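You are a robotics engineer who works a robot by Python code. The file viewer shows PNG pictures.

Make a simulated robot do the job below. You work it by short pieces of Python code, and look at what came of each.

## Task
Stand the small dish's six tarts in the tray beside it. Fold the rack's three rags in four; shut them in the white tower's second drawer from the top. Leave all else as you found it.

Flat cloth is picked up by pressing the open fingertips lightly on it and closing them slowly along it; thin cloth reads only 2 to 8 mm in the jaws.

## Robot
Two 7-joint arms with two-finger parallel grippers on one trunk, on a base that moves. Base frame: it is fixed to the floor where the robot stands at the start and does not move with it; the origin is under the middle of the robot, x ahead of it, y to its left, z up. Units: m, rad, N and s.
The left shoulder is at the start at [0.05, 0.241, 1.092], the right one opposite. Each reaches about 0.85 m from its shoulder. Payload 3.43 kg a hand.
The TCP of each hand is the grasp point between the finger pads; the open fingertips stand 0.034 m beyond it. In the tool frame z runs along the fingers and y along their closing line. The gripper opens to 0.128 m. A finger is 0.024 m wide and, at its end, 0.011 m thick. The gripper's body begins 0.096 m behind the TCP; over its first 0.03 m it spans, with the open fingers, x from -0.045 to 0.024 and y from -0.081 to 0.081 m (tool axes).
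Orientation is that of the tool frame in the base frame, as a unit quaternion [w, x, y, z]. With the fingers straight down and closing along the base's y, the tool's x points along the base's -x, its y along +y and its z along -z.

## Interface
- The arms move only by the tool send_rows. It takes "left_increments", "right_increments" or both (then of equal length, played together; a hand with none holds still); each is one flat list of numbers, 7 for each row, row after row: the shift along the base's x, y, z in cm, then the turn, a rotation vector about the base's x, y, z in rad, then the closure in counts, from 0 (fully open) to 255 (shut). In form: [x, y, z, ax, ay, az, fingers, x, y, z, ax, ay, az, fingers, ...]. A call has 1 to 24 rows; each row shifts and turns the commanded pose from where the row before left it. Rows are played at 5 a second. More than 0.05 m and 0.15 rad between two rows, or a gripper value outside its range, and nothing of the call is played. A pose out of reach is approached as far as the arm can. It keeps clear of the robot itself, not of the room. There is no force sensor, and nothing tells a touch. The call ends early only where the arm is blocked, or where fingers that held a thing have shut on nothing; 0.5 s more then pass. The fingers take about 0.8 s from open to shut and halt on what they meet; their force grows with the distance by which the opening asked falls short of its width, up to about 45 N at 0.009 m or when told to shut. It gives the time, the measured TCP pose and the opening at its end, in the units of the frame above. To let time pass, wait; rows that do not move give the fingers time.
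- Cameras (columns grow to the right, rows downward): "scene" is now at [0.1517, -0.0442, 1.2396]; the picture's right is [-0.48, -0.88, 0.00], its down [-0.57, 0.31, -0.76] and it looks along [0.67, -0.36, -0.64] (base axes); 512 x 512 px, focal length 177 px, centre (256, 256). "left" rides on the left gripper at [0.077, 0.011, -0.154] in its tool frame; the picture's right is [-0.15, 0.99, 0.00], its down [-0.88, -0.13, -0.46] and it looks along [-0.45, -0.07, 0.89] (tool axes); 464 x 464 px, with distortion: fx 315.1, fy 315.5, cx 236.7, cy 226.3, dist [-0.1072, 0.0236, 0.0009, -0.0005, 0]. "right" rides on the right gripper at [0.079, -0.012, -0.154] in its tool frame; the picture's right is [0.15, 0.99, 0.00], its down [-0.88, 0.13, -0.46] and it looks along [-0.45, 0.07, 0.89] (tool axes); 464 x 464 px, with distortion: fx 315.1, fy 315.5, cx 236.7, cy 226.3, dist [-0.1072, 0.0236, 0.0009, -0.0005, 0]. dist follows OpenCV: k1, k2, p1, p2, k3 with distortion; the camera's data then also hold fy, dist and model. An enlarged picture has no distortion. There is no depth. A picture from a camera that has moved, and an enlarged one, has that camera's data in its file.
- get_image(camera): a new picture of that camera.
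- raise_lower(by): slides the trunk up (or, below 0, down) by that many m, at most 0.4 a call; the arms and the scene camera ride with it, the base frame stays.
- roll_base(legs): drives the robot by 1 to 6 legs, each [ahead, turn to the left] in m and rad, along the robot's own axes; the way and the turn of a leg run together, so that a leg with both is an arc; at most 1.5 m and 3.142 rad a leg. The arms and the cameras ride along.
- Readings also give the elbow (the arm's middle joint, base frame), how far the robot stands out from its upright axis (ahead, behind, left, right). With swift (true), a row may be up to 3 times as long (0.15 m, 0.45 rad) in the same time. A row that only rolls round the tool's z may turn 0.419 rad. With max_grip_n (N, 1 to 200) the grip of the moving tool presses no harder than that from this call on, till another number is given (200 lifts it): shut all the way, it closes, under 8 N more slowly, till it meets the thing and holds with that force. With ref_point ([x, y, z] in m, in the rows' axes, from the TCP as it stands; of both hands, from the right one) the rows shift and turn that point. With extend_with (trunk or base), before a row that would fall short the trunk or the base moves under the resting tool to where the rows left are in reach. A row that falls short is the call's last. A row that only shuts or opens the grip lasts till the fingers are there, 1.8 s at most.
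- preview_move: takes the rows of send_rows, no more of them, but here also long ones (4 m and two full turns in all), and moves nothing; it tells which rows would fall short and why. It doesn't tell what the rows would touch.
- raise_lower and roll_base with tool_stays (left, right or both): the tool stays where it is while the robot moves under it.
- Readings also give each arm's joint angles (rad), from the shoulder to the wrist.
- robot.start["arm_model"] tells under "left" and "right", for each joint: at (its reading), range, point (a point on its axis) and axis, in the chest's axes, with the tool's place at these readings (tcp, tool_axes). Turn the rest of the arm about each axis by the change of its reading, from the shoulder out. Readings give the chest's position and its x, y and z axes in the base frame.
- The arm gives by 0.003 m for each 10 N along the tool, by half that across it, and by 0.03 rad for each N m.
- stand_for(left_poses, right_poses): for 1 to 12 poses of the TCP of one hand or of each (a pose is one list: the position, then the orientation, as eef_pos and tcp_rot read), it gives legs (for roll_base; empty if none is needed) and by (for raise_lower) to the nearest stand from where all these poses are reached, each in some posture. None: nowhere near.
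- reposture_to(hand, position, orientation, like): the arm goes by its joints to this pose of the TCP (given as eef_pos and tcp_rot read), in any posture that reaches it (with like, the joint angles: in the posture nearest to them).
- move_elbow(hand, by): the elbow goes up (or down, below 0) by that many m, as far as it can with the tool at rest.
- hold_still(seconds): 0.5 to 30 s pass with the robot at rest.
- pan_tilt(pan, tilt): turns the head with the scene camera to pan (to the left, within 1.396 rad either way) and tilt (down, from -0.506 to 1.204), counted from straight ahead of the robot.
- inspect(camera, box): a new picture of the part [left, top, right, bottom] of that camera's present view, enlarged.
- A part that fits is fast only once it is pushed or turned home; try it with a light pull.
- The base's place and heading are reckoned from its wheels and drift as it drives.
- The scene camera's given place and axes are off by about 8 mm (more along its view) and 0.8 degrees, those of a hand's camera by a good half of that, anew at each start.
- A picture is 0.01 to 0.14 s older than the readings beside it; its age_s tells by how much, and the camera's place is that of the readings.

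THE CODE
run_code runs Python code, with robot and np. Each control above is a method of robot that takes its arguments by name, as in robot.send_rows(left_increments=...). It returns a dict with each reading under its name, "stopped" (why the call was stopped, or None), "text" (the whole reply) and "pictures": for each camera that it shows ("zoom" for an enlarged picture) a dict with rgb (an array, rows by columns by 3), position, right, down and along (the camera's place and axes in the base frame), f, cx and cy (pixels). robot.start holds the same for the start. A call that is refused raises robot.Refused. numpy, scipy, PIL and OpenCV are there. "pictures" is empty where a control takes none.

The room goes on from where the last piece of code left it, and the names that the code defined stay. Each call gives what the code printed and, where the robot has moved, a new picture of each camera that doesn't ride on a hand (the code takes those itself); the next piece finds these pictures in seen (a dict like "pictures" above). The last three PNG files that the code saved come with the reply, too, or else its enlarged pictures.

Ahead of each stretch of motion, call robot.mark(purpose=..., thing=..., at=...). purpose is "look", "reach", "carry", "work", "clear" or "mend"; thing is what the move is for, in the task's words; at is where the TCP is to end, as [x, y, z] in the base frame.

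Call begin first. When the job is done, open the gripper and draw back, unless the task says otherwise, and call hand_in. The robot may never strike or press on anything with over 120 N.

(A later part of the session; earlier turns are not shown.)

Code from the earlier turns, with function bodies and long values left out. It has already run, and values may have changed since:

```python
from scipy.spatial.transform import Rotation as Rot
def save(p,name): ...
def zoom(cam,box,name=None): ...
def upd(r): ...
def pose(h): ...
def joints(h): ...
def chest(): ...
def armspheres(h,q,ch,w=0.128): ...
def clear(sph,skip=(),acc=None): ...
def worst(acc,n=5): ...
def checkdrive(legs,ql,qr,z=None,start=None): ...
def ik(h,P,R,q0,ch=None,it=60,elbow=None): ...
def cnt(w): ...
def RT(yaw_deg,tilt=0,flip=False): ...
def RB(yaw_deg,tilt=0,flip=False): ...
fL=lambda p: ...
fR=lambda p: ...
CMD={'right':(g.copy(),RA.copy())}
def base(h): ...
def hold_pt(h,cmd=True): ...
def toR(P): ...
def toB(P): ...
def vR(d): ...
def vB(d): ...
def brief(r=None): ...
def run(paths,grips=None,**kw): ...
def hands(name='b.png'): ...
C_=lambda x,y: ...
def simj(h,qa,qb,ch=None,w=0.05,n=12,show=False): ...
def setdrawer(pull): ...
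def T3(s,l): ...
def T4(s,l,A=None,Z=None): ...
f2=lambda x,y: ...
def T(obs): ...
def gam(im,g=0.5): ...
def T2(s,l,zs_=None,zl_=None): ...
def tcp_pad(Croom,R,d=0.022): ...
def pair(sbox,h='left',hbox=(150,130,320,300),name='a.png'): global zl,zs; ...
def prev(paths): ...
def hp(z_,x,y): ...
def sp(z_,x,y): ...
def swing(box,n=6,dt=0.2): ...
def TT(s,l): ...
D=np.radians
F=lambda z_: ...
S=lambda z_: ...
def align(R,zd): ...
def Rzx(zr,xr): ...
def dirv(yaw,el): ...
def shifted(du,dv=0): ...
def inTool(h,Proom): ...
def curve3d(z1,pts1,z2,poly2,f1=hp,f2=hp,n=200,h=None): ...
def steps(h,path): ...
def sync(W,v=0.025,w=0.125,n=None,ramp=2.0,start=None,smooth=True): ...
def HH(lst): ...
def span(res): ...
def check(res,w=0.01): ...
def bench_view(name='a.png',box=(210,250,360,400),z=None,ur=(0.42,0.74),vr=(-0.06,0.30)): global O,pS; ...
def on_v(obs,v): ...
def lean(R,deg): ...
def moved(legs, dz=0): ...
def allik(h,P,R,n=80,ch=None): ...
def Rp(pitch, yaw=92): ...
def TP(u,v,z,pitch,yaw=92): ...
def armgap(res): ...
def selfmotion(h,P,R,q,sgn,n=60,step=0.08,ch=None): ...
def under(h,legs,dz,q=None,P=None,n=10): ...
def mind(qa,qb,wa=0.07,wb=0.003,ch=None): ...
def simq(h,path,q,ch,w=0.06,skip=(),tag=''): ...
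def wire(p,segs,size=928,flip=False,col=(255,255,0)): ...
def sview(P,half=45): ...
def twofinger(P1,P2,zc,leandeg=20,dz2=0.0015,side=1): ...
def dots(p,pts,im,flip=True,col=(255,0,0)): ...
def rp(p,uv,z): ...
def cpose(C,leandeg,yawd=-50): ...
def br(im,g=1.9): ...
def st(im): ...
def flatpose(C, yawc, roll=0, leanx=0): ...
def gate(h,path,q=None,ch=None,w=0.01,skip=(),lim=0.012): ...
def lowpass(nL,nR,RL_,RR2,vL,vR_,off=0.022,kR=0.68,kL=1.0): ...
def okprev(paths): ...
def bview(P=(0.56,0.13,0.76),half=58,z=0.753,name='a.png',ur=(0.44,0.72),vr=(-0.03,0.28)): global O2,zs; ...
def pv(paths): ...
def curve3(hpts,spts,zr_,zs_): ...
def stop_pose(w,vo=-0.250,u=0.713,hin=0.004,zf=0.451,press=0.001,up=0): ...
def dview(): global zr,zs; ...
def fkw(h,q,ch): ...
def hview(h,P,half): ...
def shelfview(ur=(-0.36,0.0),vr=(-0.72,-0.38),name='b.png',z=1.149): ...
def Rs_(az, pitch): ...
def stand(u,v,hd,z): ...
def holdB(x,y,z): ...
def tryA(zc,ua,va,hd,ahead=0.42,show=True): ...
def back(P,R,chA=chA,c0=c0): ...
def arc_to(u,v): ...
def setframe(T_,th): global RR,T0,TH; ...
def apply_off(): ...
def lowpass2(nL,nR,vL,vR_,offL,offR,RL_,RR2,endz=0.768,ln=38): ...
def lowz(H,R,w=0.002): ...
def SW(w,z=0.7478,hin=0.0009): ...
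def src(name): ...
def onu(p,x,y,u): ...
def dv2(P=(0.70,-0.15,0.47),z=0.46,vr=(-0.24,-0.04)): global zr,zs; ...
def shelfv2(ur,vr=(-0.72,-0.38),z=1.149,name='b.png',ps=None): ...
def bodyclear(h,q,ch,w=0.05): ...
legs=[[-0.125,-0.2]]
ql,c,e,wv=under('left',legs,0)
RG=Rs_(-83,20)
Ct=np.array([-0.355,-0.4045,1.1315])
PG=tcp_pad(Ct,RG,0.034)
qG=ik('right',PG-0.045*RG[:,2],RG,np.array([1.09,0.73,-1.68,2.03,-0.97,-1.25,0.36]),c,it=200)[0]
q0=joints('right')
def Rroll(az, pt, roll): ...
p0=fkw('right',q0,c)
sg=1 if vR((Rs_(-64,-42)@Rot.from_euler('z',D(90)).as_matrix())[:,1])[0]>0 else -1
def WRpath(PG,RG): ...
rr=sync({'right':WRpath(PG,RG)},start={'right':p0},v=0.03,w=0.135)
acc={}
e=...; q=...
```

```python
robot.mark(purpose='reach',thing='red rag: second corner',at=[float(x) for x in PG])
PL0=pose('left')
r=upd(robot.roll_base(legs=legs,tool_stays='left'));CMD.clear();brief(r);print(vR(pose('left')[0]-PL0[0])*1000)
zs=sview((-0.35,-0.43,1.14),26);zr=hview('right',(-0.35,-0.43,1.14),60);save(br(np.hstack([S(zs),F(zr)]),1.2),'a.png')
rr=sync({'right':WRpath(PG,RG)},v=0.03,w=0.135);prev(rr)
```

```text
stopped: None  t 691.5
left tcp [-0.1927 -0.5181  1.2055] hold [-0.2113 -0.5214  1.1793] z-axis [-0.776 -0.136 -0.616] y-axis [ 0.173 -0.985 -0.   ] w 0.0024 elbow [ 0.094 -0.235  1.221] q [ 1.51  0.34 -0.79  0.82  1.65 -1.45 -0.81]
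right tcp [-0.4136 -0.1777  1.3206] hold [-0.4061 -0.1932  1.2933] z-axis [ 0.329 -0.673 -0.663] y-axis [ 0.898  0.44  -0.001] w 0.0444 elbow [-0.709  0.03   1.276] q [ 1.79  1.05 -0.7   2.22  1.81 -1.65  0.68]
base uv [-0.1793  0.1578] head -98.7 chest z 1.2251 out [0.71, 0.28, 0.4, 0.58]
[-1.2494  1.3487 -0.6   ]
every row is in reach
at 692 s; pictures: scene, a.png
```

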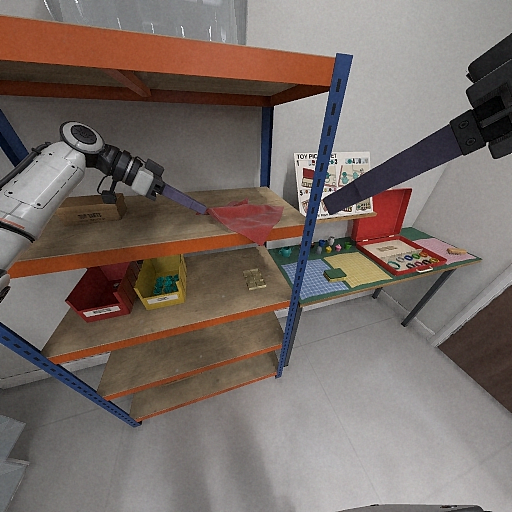

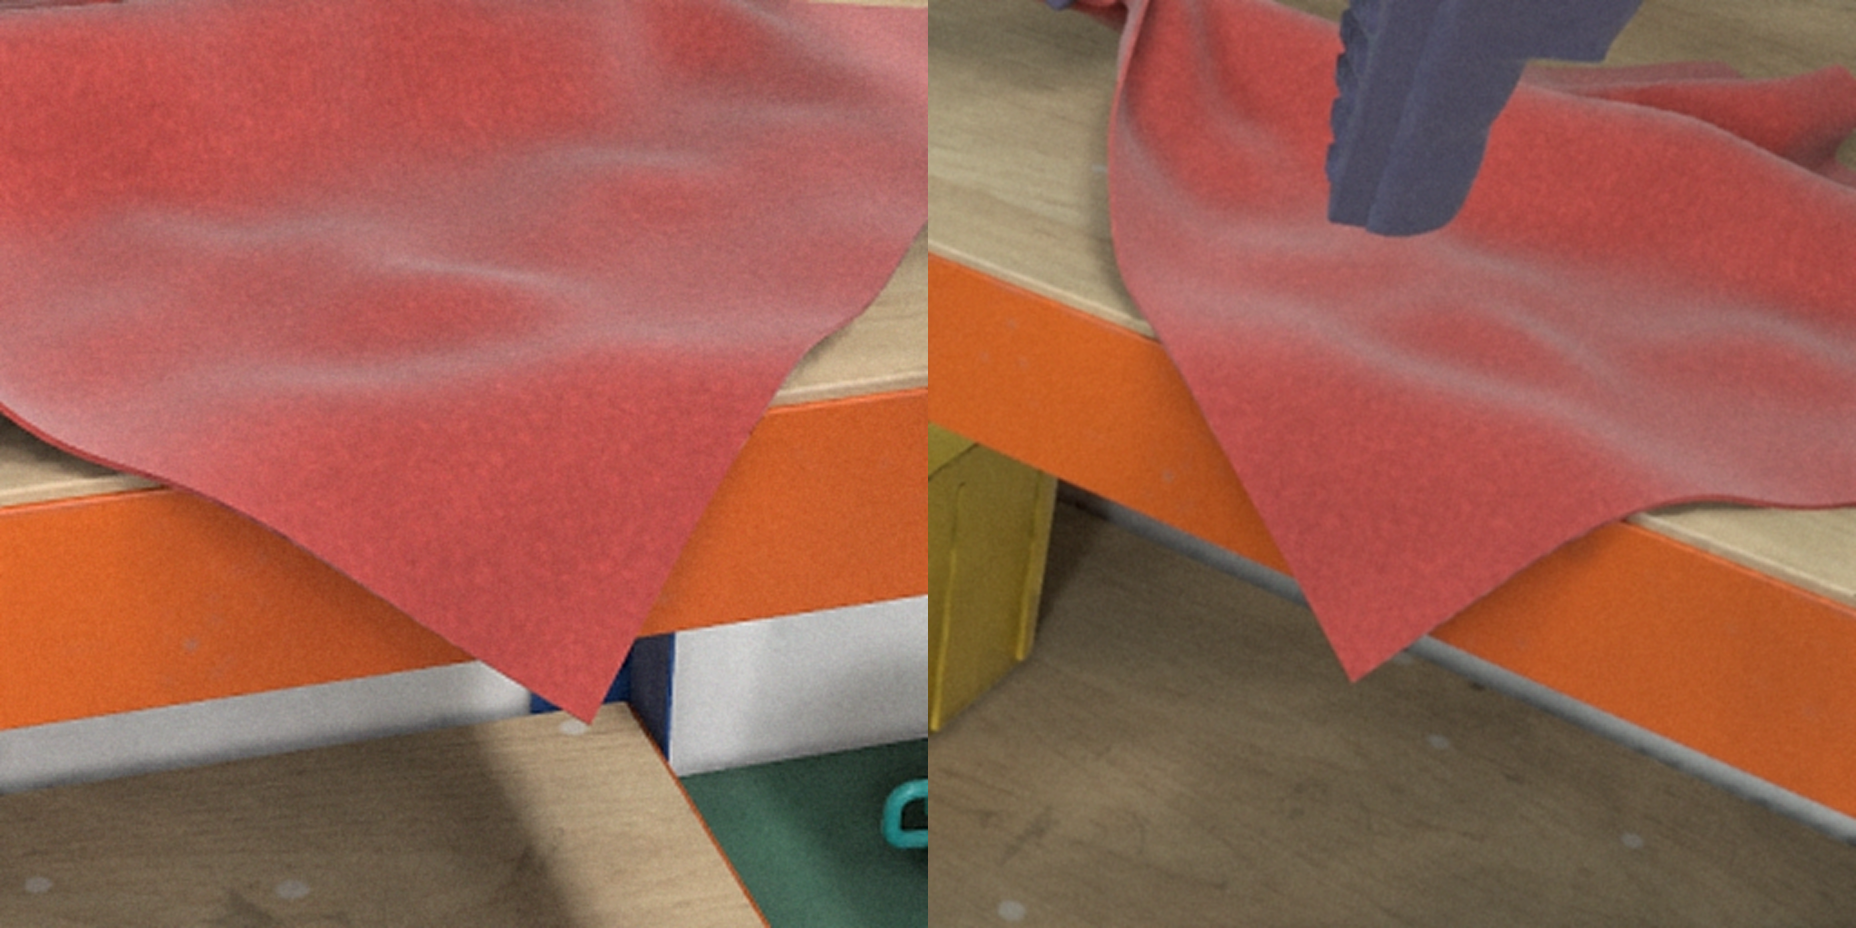

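```python
Bn=T([sp(zs,590,724),hp(zr,1352-928,683)]);print(Bn)
gate('right',rr['right'],w=0.056,lim=0.03)
r=run(rr,{'right':cnt(0.056)});brief(r)
zs=sview((-0.355,-0.40,1.13),30);zr=fR(zoom('right',(90,40,370,320)));save(br(np.hstack([S(zs),F(zr)]),1.2),'a.png')
```

```text
(array([-0.362, -0.402,  1.107]), array([0.0003, 0.0003]))
right err 0.0 q [ 0.05  0.42 -0.58  2.14 -1.25 -0.44 -0.08] [('shelf', 'r.finger', 0.051), ('post2', 'r.finger', 0.128), ('post2', 'r.body', 0.157)]
stopped: None  t 695.6
left tcp [-0.1931 -0.518   1.2054] hold [-0.2117 -0.5213  1.1792] z-axis [-0.776 -0.136 -0.616] y-axis [ 0.173 -0.985 -0.   ] w 0.0024 elbow [ 0.094 -0.235  1.221] q [ 1.51  0.34 -0.79  0.82  1.65 -1.45 -0.81]
right tcp [-0.3636 -0.3307  1.1046] hold [-0.369  -0.3607  1.1153] z-axis [ 0.113 -0.932  0.344] y-axis [ 0.04  -0.341 -0.939] w 0.0563 elbow [-0.54   0.135  0.937] q [ 0.04  0.4  -0.56  2.14 -1.25 -0.42 -0.09]
base uv [-0.1793  0.1578] head -98.7 chest z 1.225 out [0.71, 0.28, 0.4, 0.42]
at 696 s; pictures: scene, a.png
```

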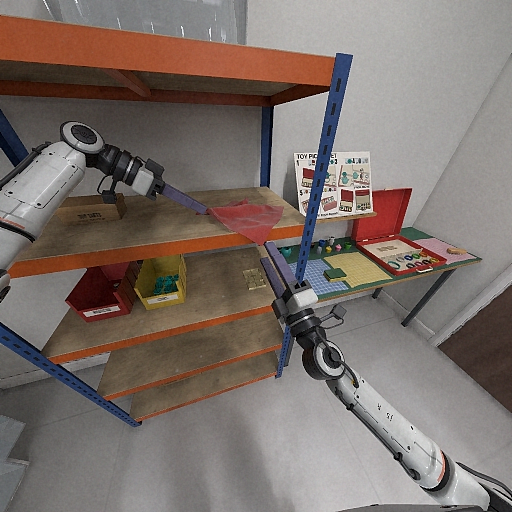

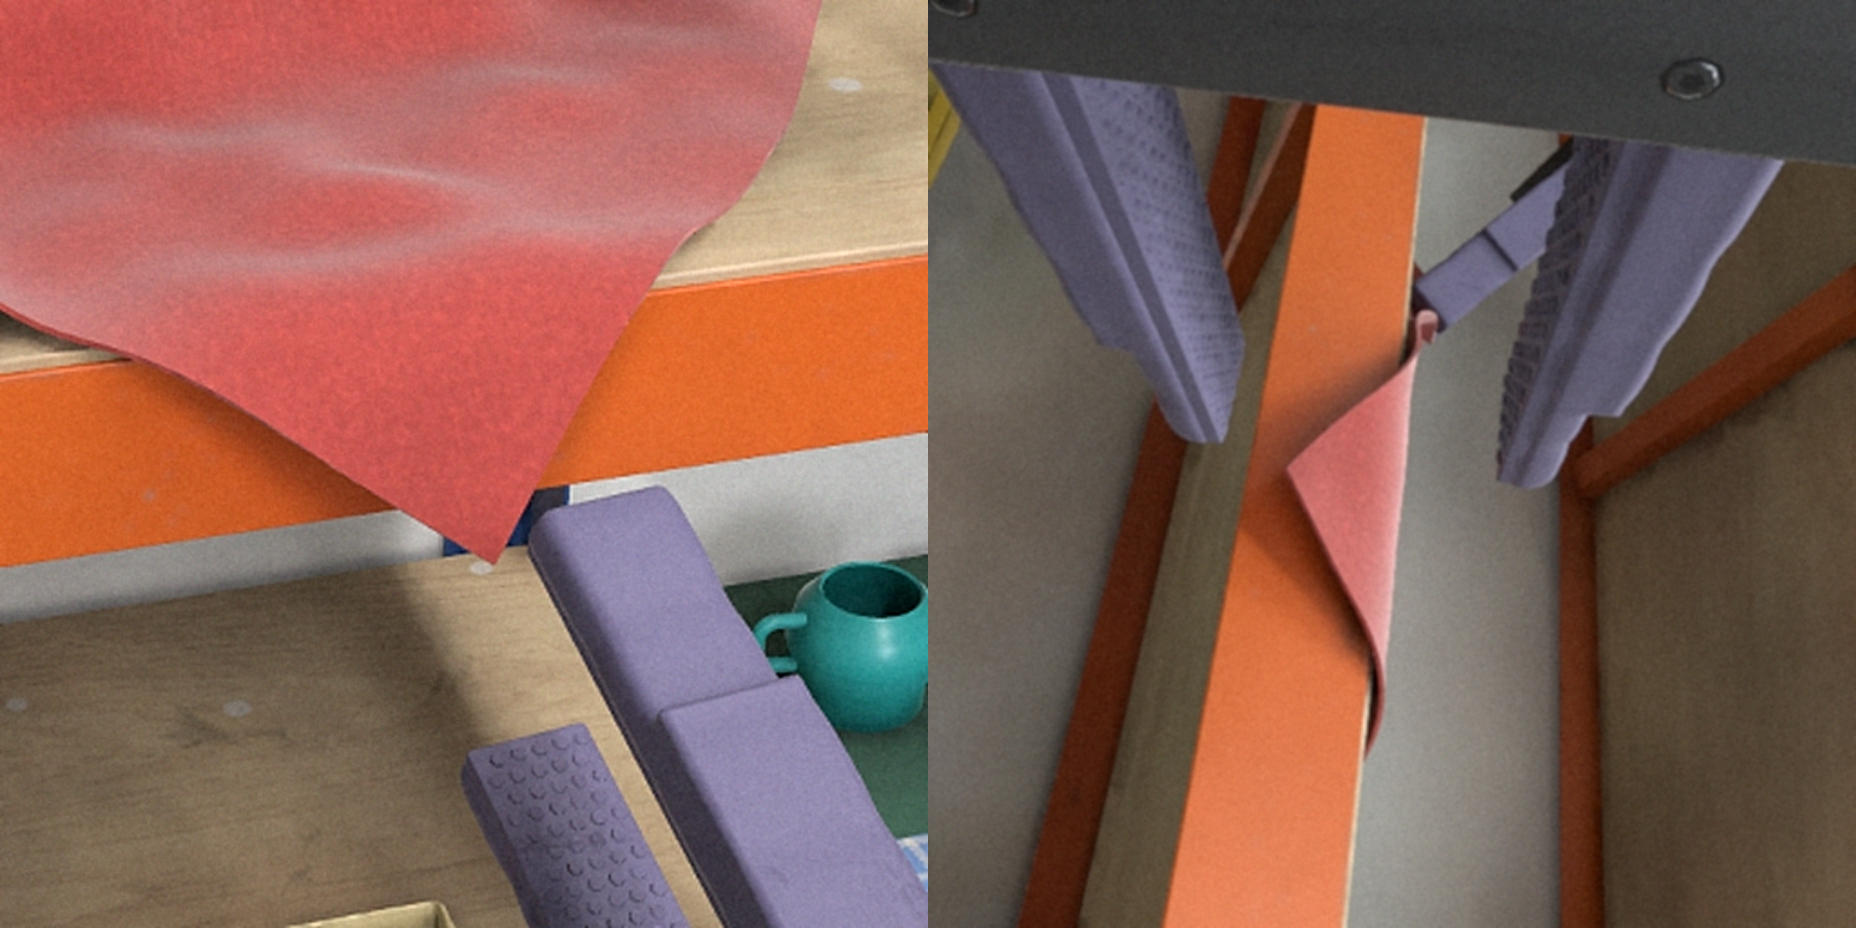

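```python
print('B',T([sp(zs,495,564),hp(zr,1287-928,470)]))
curve3([(1320,545),(1345,600),(1370,650)],[(495,564),(550,465),(600,370),(650,292),(690,236)],zr,zs)
curve3([(1330,427),(1370,397),(1400,372)],[(495,564),(380,500),(260,422),(130,356),(50,330)],zr,zs)
print('beam top');curve3([(1358,780),(1348,880)],[(655,293),(800,272),(928,257)],zr,zs)
print('beam bottom');curve3([(1215,640),(1190,780)],[(570,487),(750,459),(928,433)],zr,zs)
print('tips',T([sp(zs,588,725),hp(zr,1222-928,440)]), toR(pose('right')[0]+pose('right')[1]@[0.012,0.028,0.034]))
```

```text
B (array([-0.361, -0.399,  1.11 ]), array([0.0007, 0.0007]))
(1320, 545) [552. 461.] (array([-0.375, -0.409,  1.124]), array([0., 0.]))
(1345, 600) [591. 386.] (array([-0.384, -0.416,  1.134]), array([0., 0.]))
(1370, 650) [632. 321.] (array([-0.393, -0.421,  1.144]), array([0., 0.]))
(1330, 427) [426. 525.] (array([-0.347, -0.4  ,  1.12 ]), array([0., 0.]))
(1370, 397) [375. 496.] (array([-0.337, -0.398,  1.129]), array([0., 0.]))
(1400, 372) [290. 442.] (array([-0.323, -0.404,  1.138]), array([0., 0.]))
beam top
(1358, 780) [764. 277.] (array([-0.422, -0.427,  1.146]), array([0., 0.]))
(1348, 880) [865. 264.] (array([-0.443, -0.427,  1.146]), array([0., 0.]))
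beam bottom
(1215, 640) [628. 478.] (array([-0.397, -0.427,  1.106]), array([0.0001, 0.0001]))
(1190, 780) [774. 455.] (array([-0.428, -0.427,  1.106]), array([0., 0.]))
tips (array([-0.371, -0.373,  1.089]), array([0.0001, 0.0001])) [-0.3706 -0.3734  1.09  ]
at 696 s; pictures: none, as the robot has not moved
```

```python
Ct=np.array([-0.3545,-0.4065,1.1305]);PG=tcp_pad(Ct,RG,0.034)
rr=sync({'right':[(PG-0.02*RG[:,2]-[0,0,0.002],RG),(PG,RG)]},v=0.014);okprev(rr)
r=run(rr,max_grip_n=14)
P=[(PG+vB([0,0,dz]),RG) for dz in(0.001,0.003,0.005)]
r=run({'right':P},{'right':[cnt(0.045),cnt(0.034),cnt(0.024)]});print(r['right_width'])
zs=sview((-0.355,-0.40,1.13),20);zr=fR(zoom('right',(150,100,330,280)));save(br(np.hstack([S(zs),F(zr)]),1.2),'a.png')
```

```text
every row is in reach
0.0326
at 699 s; pictures: scene, a.png
```

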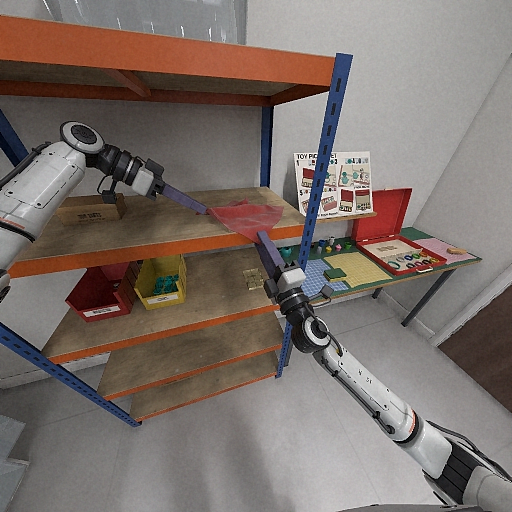

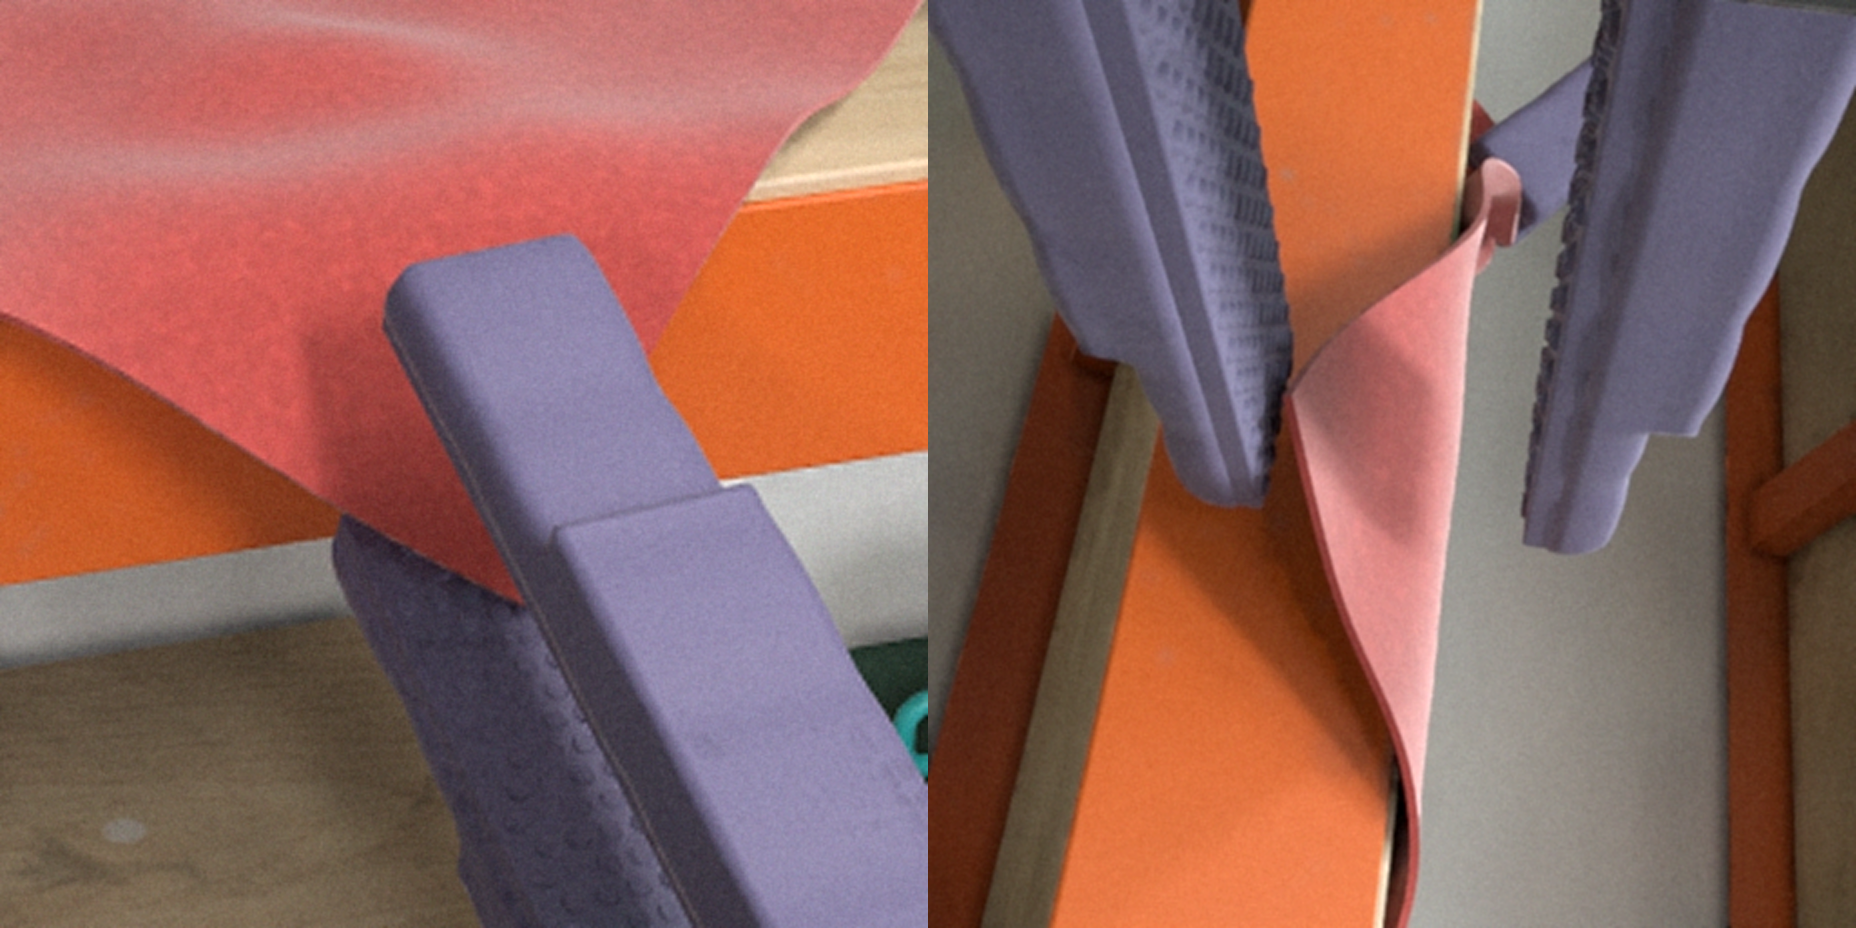

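```python
P=[(PG+vB([0,0,dz]),RG) for dz in(0.006,0.007,0.007)]
r=run({'right':P},{'right':[cnt(0.016),255,255]},max_grip_n=14)
if r['right_width']>0.006: r=run({'right':[base('right')]},{'right':255})
print(r['right_width'],r['left_width'],r['stopped'],hold_pt('left'),hold_pt('right'),np.linalg.norm(hold_pt('left')-hold_pt('right')))
zs=sview((-0.355,-0.40,1.13),20);zr=fR(zoom('right',(150,100,330,280)));save(br(np.hstack([S(zs),F(zr)]),1.2),'a.png')
zs2=sview((-0.33,-0.48,1.15),48);zl=fL(zoom('left',(110,70,370,330)));save(br(np.hstack([S(zs2),F(zl)]),1.2),'b.png')
```

```text
0.002 0.0024 None [-0.2117 -0.5213  1.1793] [-0.3638 -0.4048  1.1365] 0.19633069368184122
at 701 s; pictures: scene, a.png, b.png
```

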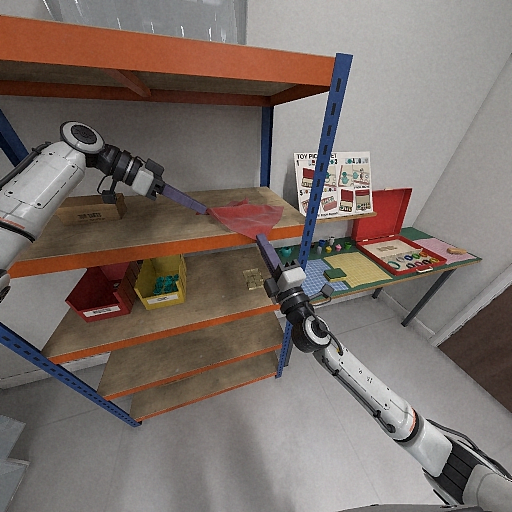

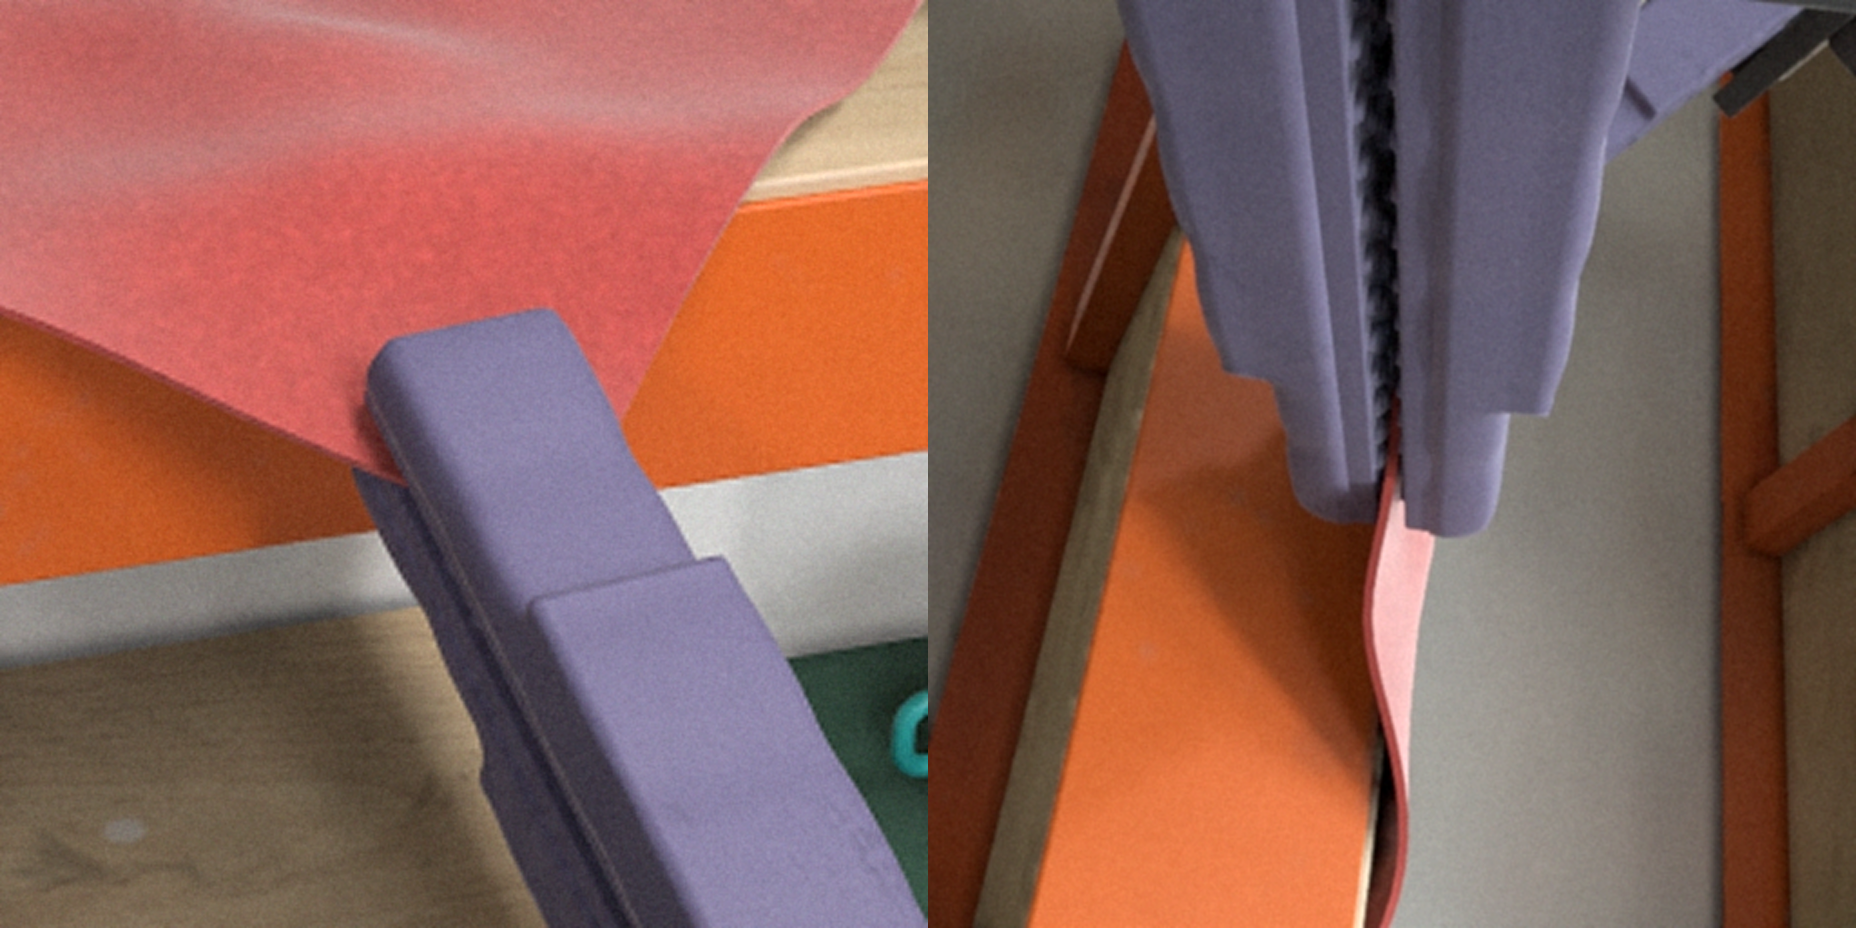

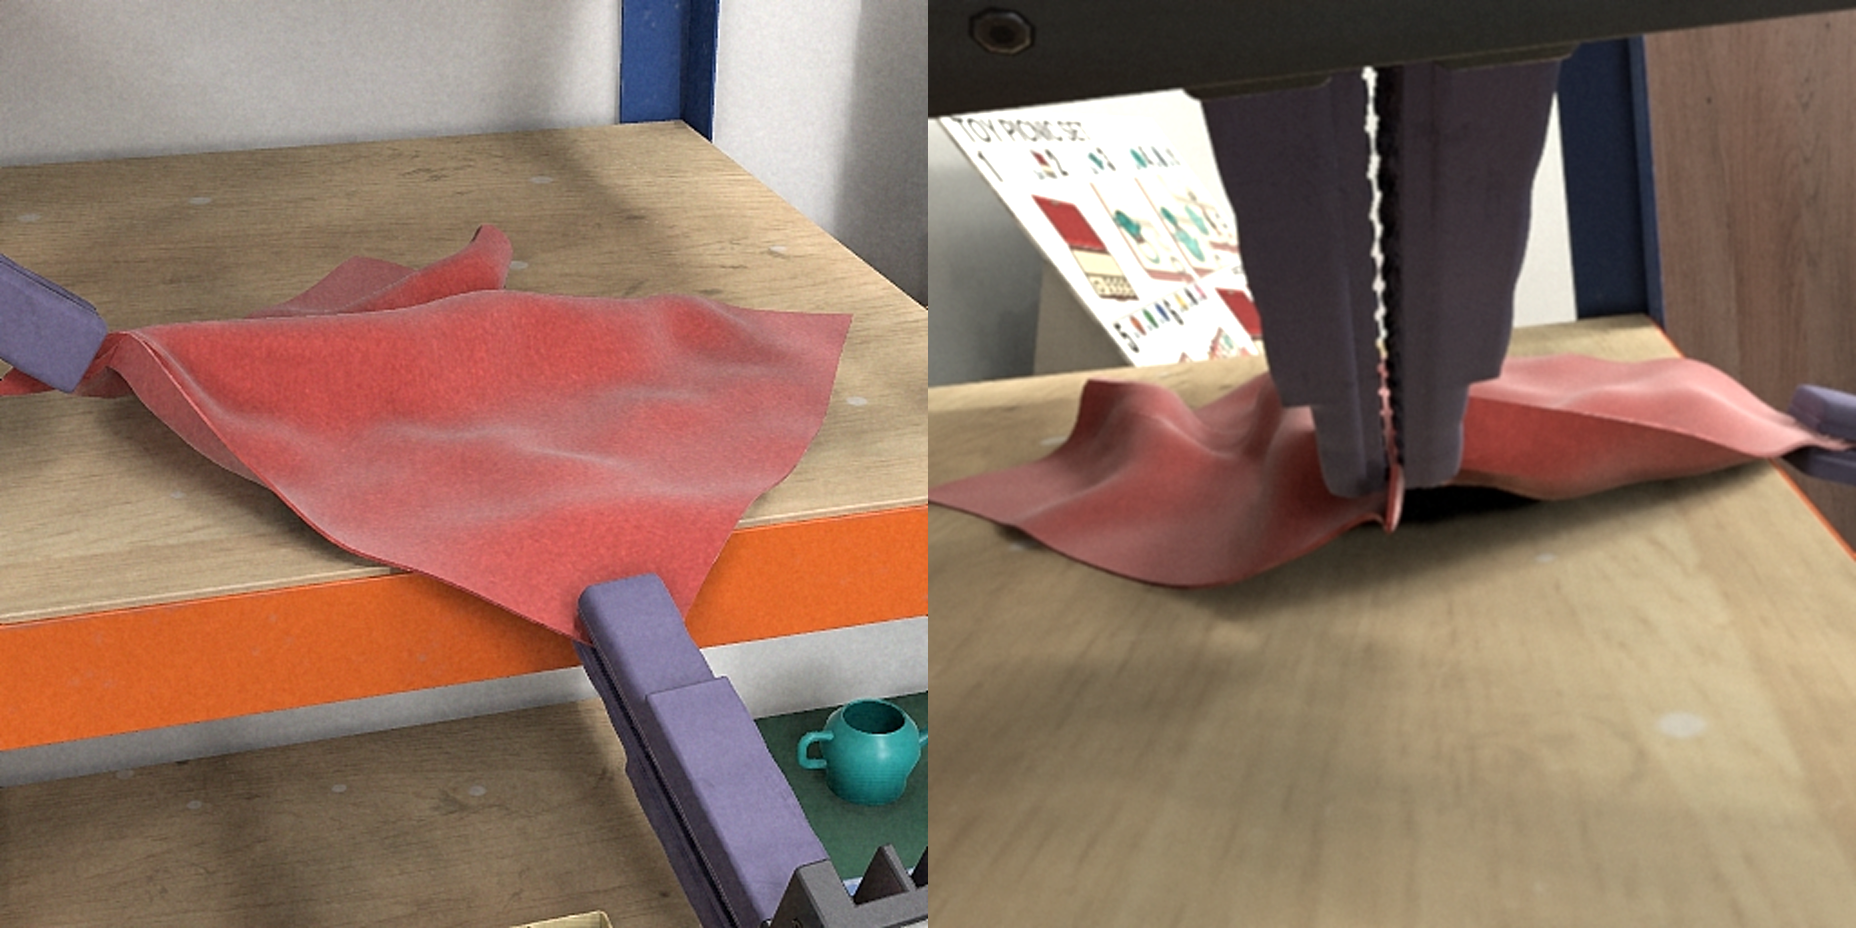

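```python
chA=stand(0.085,0.19,0,chest()[0][2]);c0=chest()
def back(P,R,chA=chA,c0=c0):
    M=c0[1]@chA[1].T;return M@(P-chA[0])+c0[0],M@R
SP=0.211
stL=HH([((0.41,0.028+SP,0.895),RT(-76,D(36)))])[0];stR=HH([((0.41,0.028,0.895),RT(76,D(40)))])[0]
WL=HH([((-0.19,-0.495,1.20),RT(-176,D(52))),((-0.155,-0.43,1.225),RT(-178,D(52))),((-0.135,-0.345,1.228),RT(-176,D(50))),(holdB(0.39,0.085,1.18),RB(-76,D(46))),back(*stL)[0:1] and (holdB(0.345,0.06,1.04),RB(-76,D(41)))])+[back(*stL)]
WR=HH([((-0.365,-0.398,1.165),Rroll(-76,4,82)),((-0.362,-0.385,1.205),Rroll(-58,-20,52)),((-0.346,-0.325,1.222),Rroll(-38,-36,20)),(holdB(0.39,0.085-SP,1.18),RB(73,D(47))),(holdB(0.345,0.06-SP,1.04),RB(76,D(43)))])+[back(*stR)]
rr=sync({'left':WL,'right':WR},v=0.026,w=0.125,ramp=3);span(rr)
print([round(np.linalg.norm((a[0]+a[1]@[0.009,0,0.031])-(b[0]+b[1]@[0.009,0,0.031])),3) for a,b in zip(rr['left'],rr['right'])])
ql=simq('left',rr['left'],joints('left'),c0,0.003,skip=[('shelf','finger')])
q=joints('right');acc={}
for x in rr['right']:
    qn,e,pts=ik('right',*x,q,c0);clear(armspheres('right',qn,c0,0.003),[('shelf','finger')],acc);print(qn.round(2),round(e,4),toR(pts[3]).round(2),round(abs(qn-q).max(),2));q=qn
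print(worst(acc));qr=q
prev({h:p[:24] for h,p in rr.items()})
```

```text
rows 31 span 0.1968 0.216
[np.float64(0.197), np.float64(0.198), np.float64(0.201), np.float64(0.203), np.float64(0.205), np.float64(0.207), np.float64(0.208), np.float64(0.21), np.float64(0.211), np.float64(0.214), np.float64(0.216), np.float64(0.216), np.float64(0.215), np.float64(0.212), np.float64(0.211), np.float64(0.21), np.float64(0.21), np.float64(0.211), np.float64(0.211), np.float64(0.211), np.float64(0.211), np.float64(0.211), np.float64(0.211), np.float64(0.211), np.float64(0.211), np.float64(0.211), np.float64(0.211), np.float64(0.211), np.float64(0.211), np.float64(0.211), np.float64(0.211)]
 left err 0.0 q [ 0.66  0.9  -1.05  2.37  1.06 -1.14 -0.06] elb [ 0.26 -0.1   1.07] [('shelfup', 'l.wrist', 0.006), ('shelfup', 'l.fore', 0.013), ('shelf', 'l.cam', 0.069), ('shelfup', 'l.body', 0.085)]
[ 0.25  0.4  -0.62  2.06 -0.99 -0.49 -0.25] 0.0 [-0.55  0.08  0.95] 0.08
[ 0.31  0.48 -0.66  2.12 -0.79 -0.56 -0.33] 0.0 [-0.57  0.07  0.96] 0.2
[ 0.41  0.58 -0.7   2.2  -0.51 -0.67 -0.41] 0.0 [-0.6   0.05  0.99] 0.28
[ 0.54  0.68 -0.73  2.26 -0.22 -0.77 -0.45] 0.0 [-0.63  0.04  1.02] 0.3
[ 0.65  0.74 -0.73  2.29  0.04 -0.84 -0.45] 0.0 [-0.65  0.02  1.04] 0.26
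[ 0.75  0.79 -0.71  2.29  0.28 -0.89 -0.45] 0.0 [-0.66  0.01  1.07] 0.24
[ 0.85  0.82 -0.7   2.27  0.52 -0.93 -0.46] 0.0 [-0.67  0.01  1.09] 0.24
[ 0.94  0.84 -0.69  2.23  0.75 -0.96 -0.48] 0.0 [-0.67 -0.    1.11] 0.23
[ 1.01  0.85 -0.67  2.17  0.96 -0.99 -0.51] 0.0 [-0.68 -0.01  1.13] 0.21
[ 1.08  0.85 -0.66  2.11  1.15 -1.05 -0.52] 0.0 [-0.68 -0.01  1.14] 0.18
[ 1.15  0.83 -0.65  2.05  1.28 -1.14 -0.5 ] 0.0 [-0.68 -0.02  1.15] 0.14
[ 1.21  0.8  -0.64  2.    1.4  -1.24 -0.46] 0.0 [-0.67 -0.03  1.16] 0.12
[ 1.26  0.79 -0.63  1.95  1.51 -1.32 -0.41] 0.0 [-0.67 -0.04  1.17] 0.11
[ 1.29  0.77 -0.62  1.91  1.61 -1.39 -0.36] 0.0 [-0.67 -0.04  1.18] 0.1
[ 1.29  0.8  -0.61  1.94  1.67 -1.43 -0.3 ] 0.0 [-0.67 -0.04  1.18] 0.06
[ 1.27  0.85 -0.58  2.01  1.74 -1.46 -0.23] 0.0 [-0.68 -0.02  1.18] 0.07
[ 1.22  0.91 -0.54  2.08  1.82 -1.47 -0.18] 0.0 [-0.69 -0.01  1.17] 0.08
[ 1.17  0.98 -0.51  2.13  1.89 -1.47 -0.14] 0.0 [-0.7   0.01  1.17] 0.07
[ 1.12  1.03 -0.49  2.17  1.92 -1.46 -0.15] 0.0 [-0.71  0.03  1.17] 0.05
[ 1.04  1.08 -0.47  2.22  1.93 -1.42 -0.18] 0.0 [-0.71  0.05  1.16] 0.08
[ 0.93  1.15 -0.45  2.27  1.92 -1.36 -0.24] 0.0 [-0.72  0.07  1.16] 0.1
[ 0.82  1.21 -0.44  2.32  1.9  -1.29 -0.3 ] 0.0 [-0.72  0.09  1.16] 0.12
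[ 0.7   1.27 -0.44  2.35  1.87 -1.22 -0.37] 0.0 [-0.73  0.11  1.16] 0.11
[ 0.61  1.32 -0.45  2.37  1.84 -1.14 -0.43] 0.0 [-0.73  0.13  1.16] 0.1
[ 0.52  1.36 -0.47  2.39  1.8  -1.07 -0.48] 0.0 [-0.73  0.14  1.17] 0.09
[ 0.44  1.38 -0.51  2.39  1.75 -0.99 -0.51] 0.0 [-0.73  0.15  1.17] 0.08
[ 0.37  1.4  -0.55  2.39  1.69 -0.93 -0.55] 0.0 [-0.73  0.15  1.17] 0.07
[ 0.32  1.39 -0.59  2.38  1.62 -0.88 -0.57] 0.0 [-0.73  0.16  1.17] 0.07
[ 0.28  1.37 -0.63  2.36  1.56 -0.85 -0.59] 0.0 [-0.73  0.16  1.16] 0.06
[ 0.26  1.36 -0.65  2.34  1.53 -0.83 -0.6 ] 0.0 [-0.73  0.16  1.15] 0.03
[ 0.25  1.35 -0.65  2.34  1.52 -0.83 -0.6 ] 0.0 [-0.73  0.16  1.15] 0.01
[('post2', 'r.body', 0.1), ('shelfup', 'r.body', 0.129), ('shelf', 'r.body', 0.133), ('post2', 'r.cam', 0.135), ('post2', 'r.finger', 0.145)]
every row is in reach
at 701 s; pictures: scene
```

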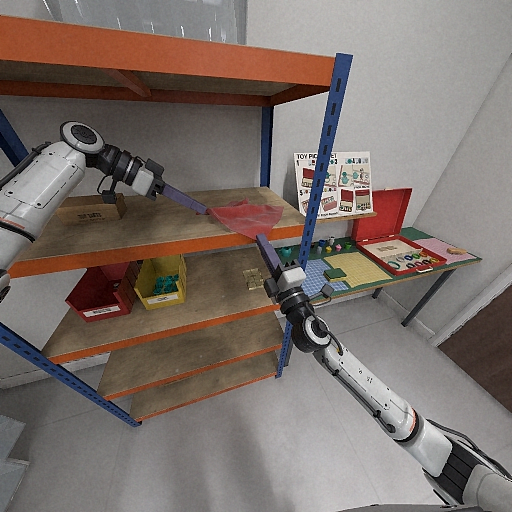

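```python
WL=HH([((-0.193,-0.495,1.188),RT(-175,D(54))),((-0.163,-0.43,1.198),RT(-176,D(56))),((-0.138,-0.345,1.203),RT(-175,D(54))),(holdB(0.385,0.085,1.17),RB(-76,D(46)))])
WR=HH([((-0.365,-0.398,1.162),Rroll(-76,4,82)),((-0.36,-0.385,1.19),Rroll(-58,-20,52)),((-0.343,-0.325,1.203),Rroll(-38,-36,20)),(holdB(0.385,0.085-SP,1.17),RB(74,D(47)))])
rr=sync({'left':WL,'right':WR},v=0.024,w=0.125,ramp=3);span(rr)
gate('left',rr['left'],w=0.003,skip=[('shelf','finger')],lim=0.035);gate('right',rr['right'],w=0.003,skip=[('shelf','finger')],lim=0.035);okprev(rr)
robot.mark(purpose='carry',thing='red rag',at=[float(x) for x in stL[0]])
r=run(rr);brief(r)
P=(hold_pt('left')+hold_pt('right'))/2+[0,0,-0.09]
zs=sview(P,85);save(br(S(zs),1.2),'a.png');l,r_=hands()
```

```text
rows 20 span 0.1965 0.211
left err 0.0 q [ 1.21  0.9  -0.61  2.16  1.85 -1.45 -0.08] [('shelfup', 'l.wrist', 0.048), ('shelfup', 'l.fore', 0.055), ('shelf', 'l.cam', 0.068)]
right err 0.0 q [ 1.12  1.03 -0.51  2.17  1.92 -1.44 -0.16] [('post2', 'r.body', 0.101), ('shelf', 'r.body', 0.133), ('post2', 'r.cam', 0.136)]
every row is in reach
stopped: None  t 705.4
left tcp [-0.1386 -0.2344  1.1974] hold [-0.1546 -0.2358  1.1694] z-axis [-0.718 -0.065 -0.693] y-axis [ 0.093 -0.996 -0.004] w 0.0024 elbow [ 0.253 -0.157  1.167] q [ 1.2   0.89 -0.6   2.16  1.84 -1.46 -0.07]
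right tcp [-0.3772 -0.1968  1.198 ] hold [-0.3622 -0.2036  1.1702] z-axis [ 0.664 -0.303 -0.684] y-axis [0.418 0.908 0.004] w 0.002 elbow [-0.708  0.03   1.169] q [ 1.13  1.03 -0.52  2.16  1.92 -1.44 -0.16]
base uv [-0.1793  0.1578] head -98.7 chest z 1.2254 out [0.43, 0.28, 0.55, 0.58]
at 706 s; pictures: scene, a.png, b.png
```

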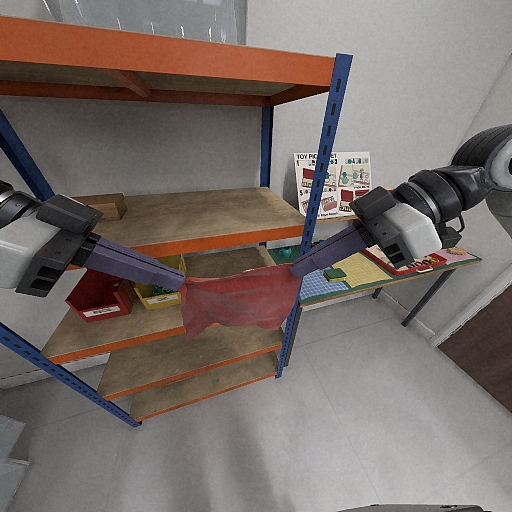

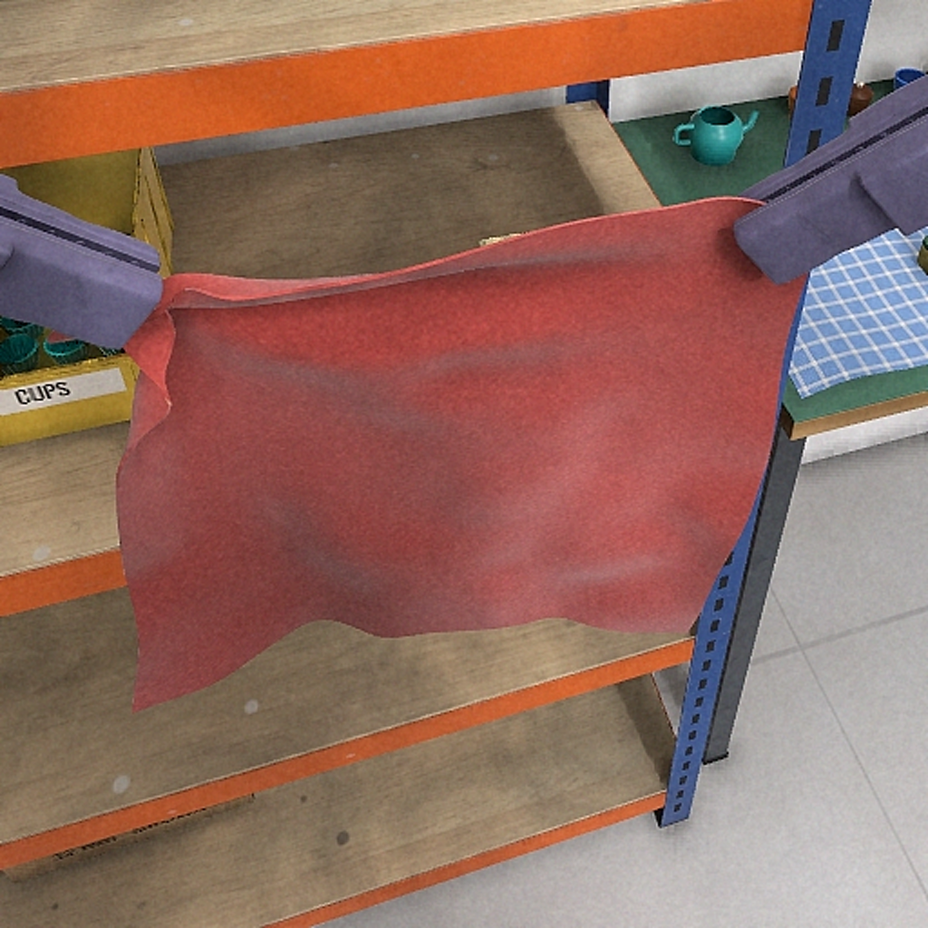

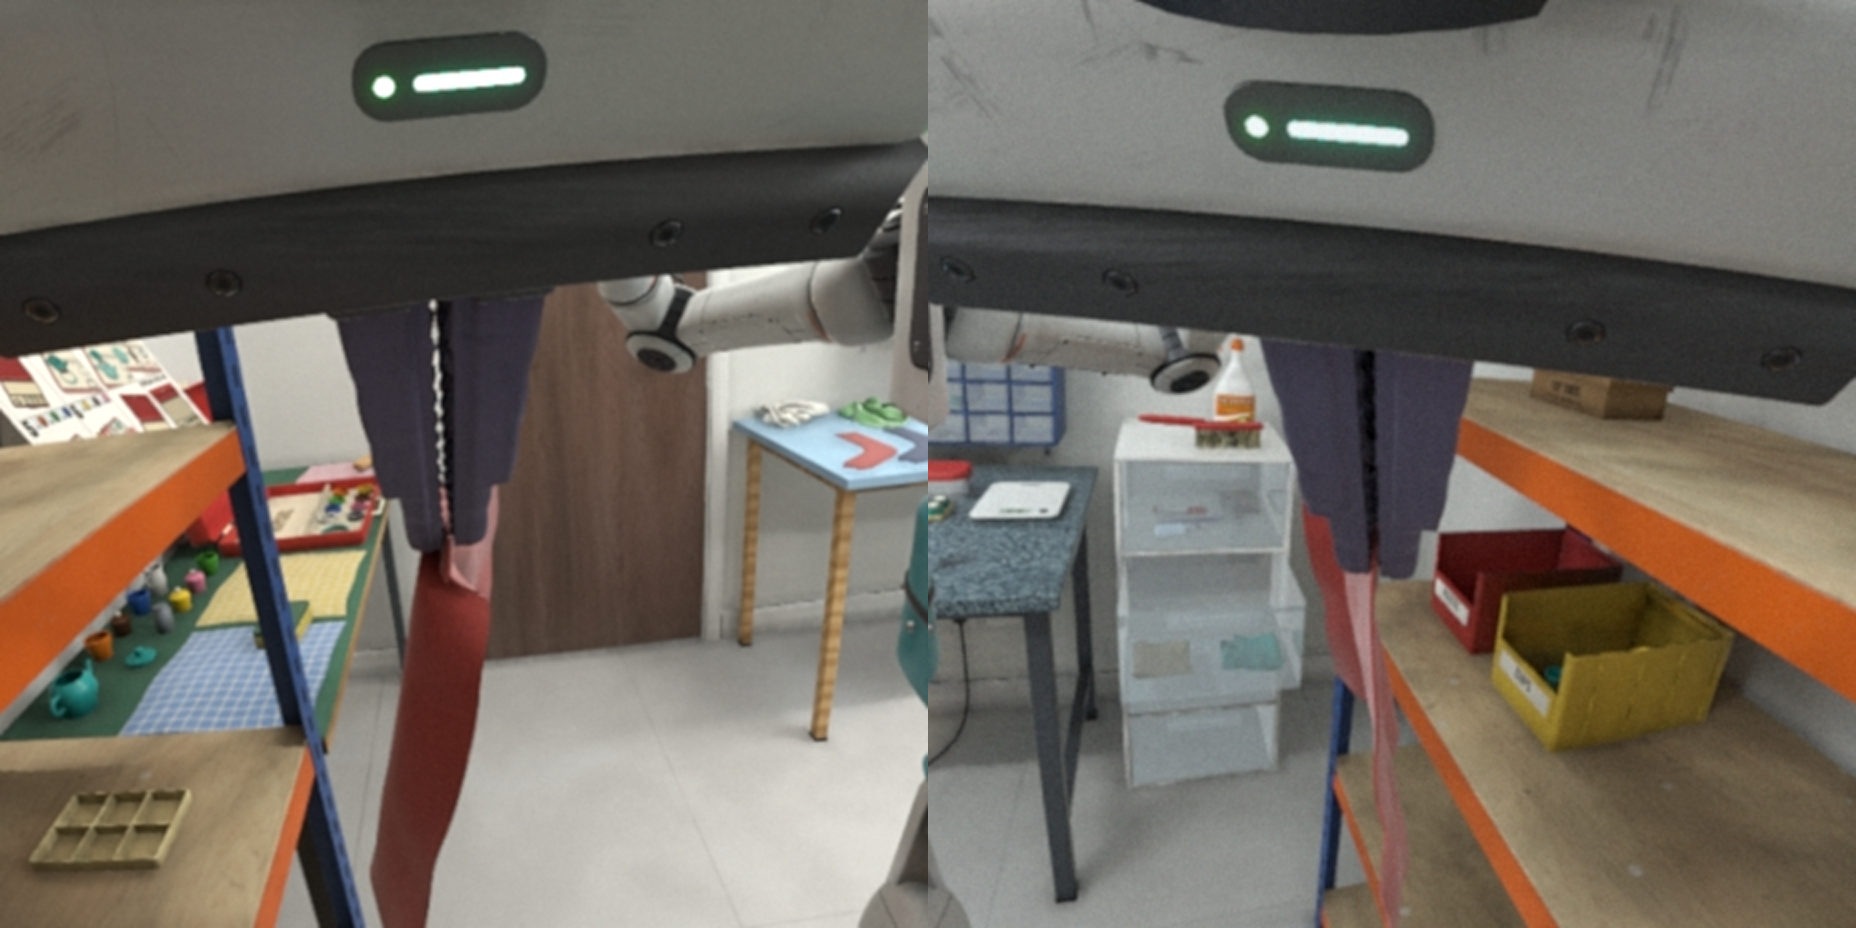

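```python
za=sview(hold_pt('left')+[-0.01,0,-0.02],24);zb=sview(hold_pt('right')+[0.0,0,-0.01],20)
save(br(np.hstack([S(za),S(zb)]),1.3),'a.png')
zl=fL(zoom('left',(160,110,320,270)));zr=fR(zoom('right',(170,110,310,250)));save(br(np.hstack([F(zl),F(zr)]),1.3),'b.png')
```

```text
at 711 s; pictures: a.png, b.png
```

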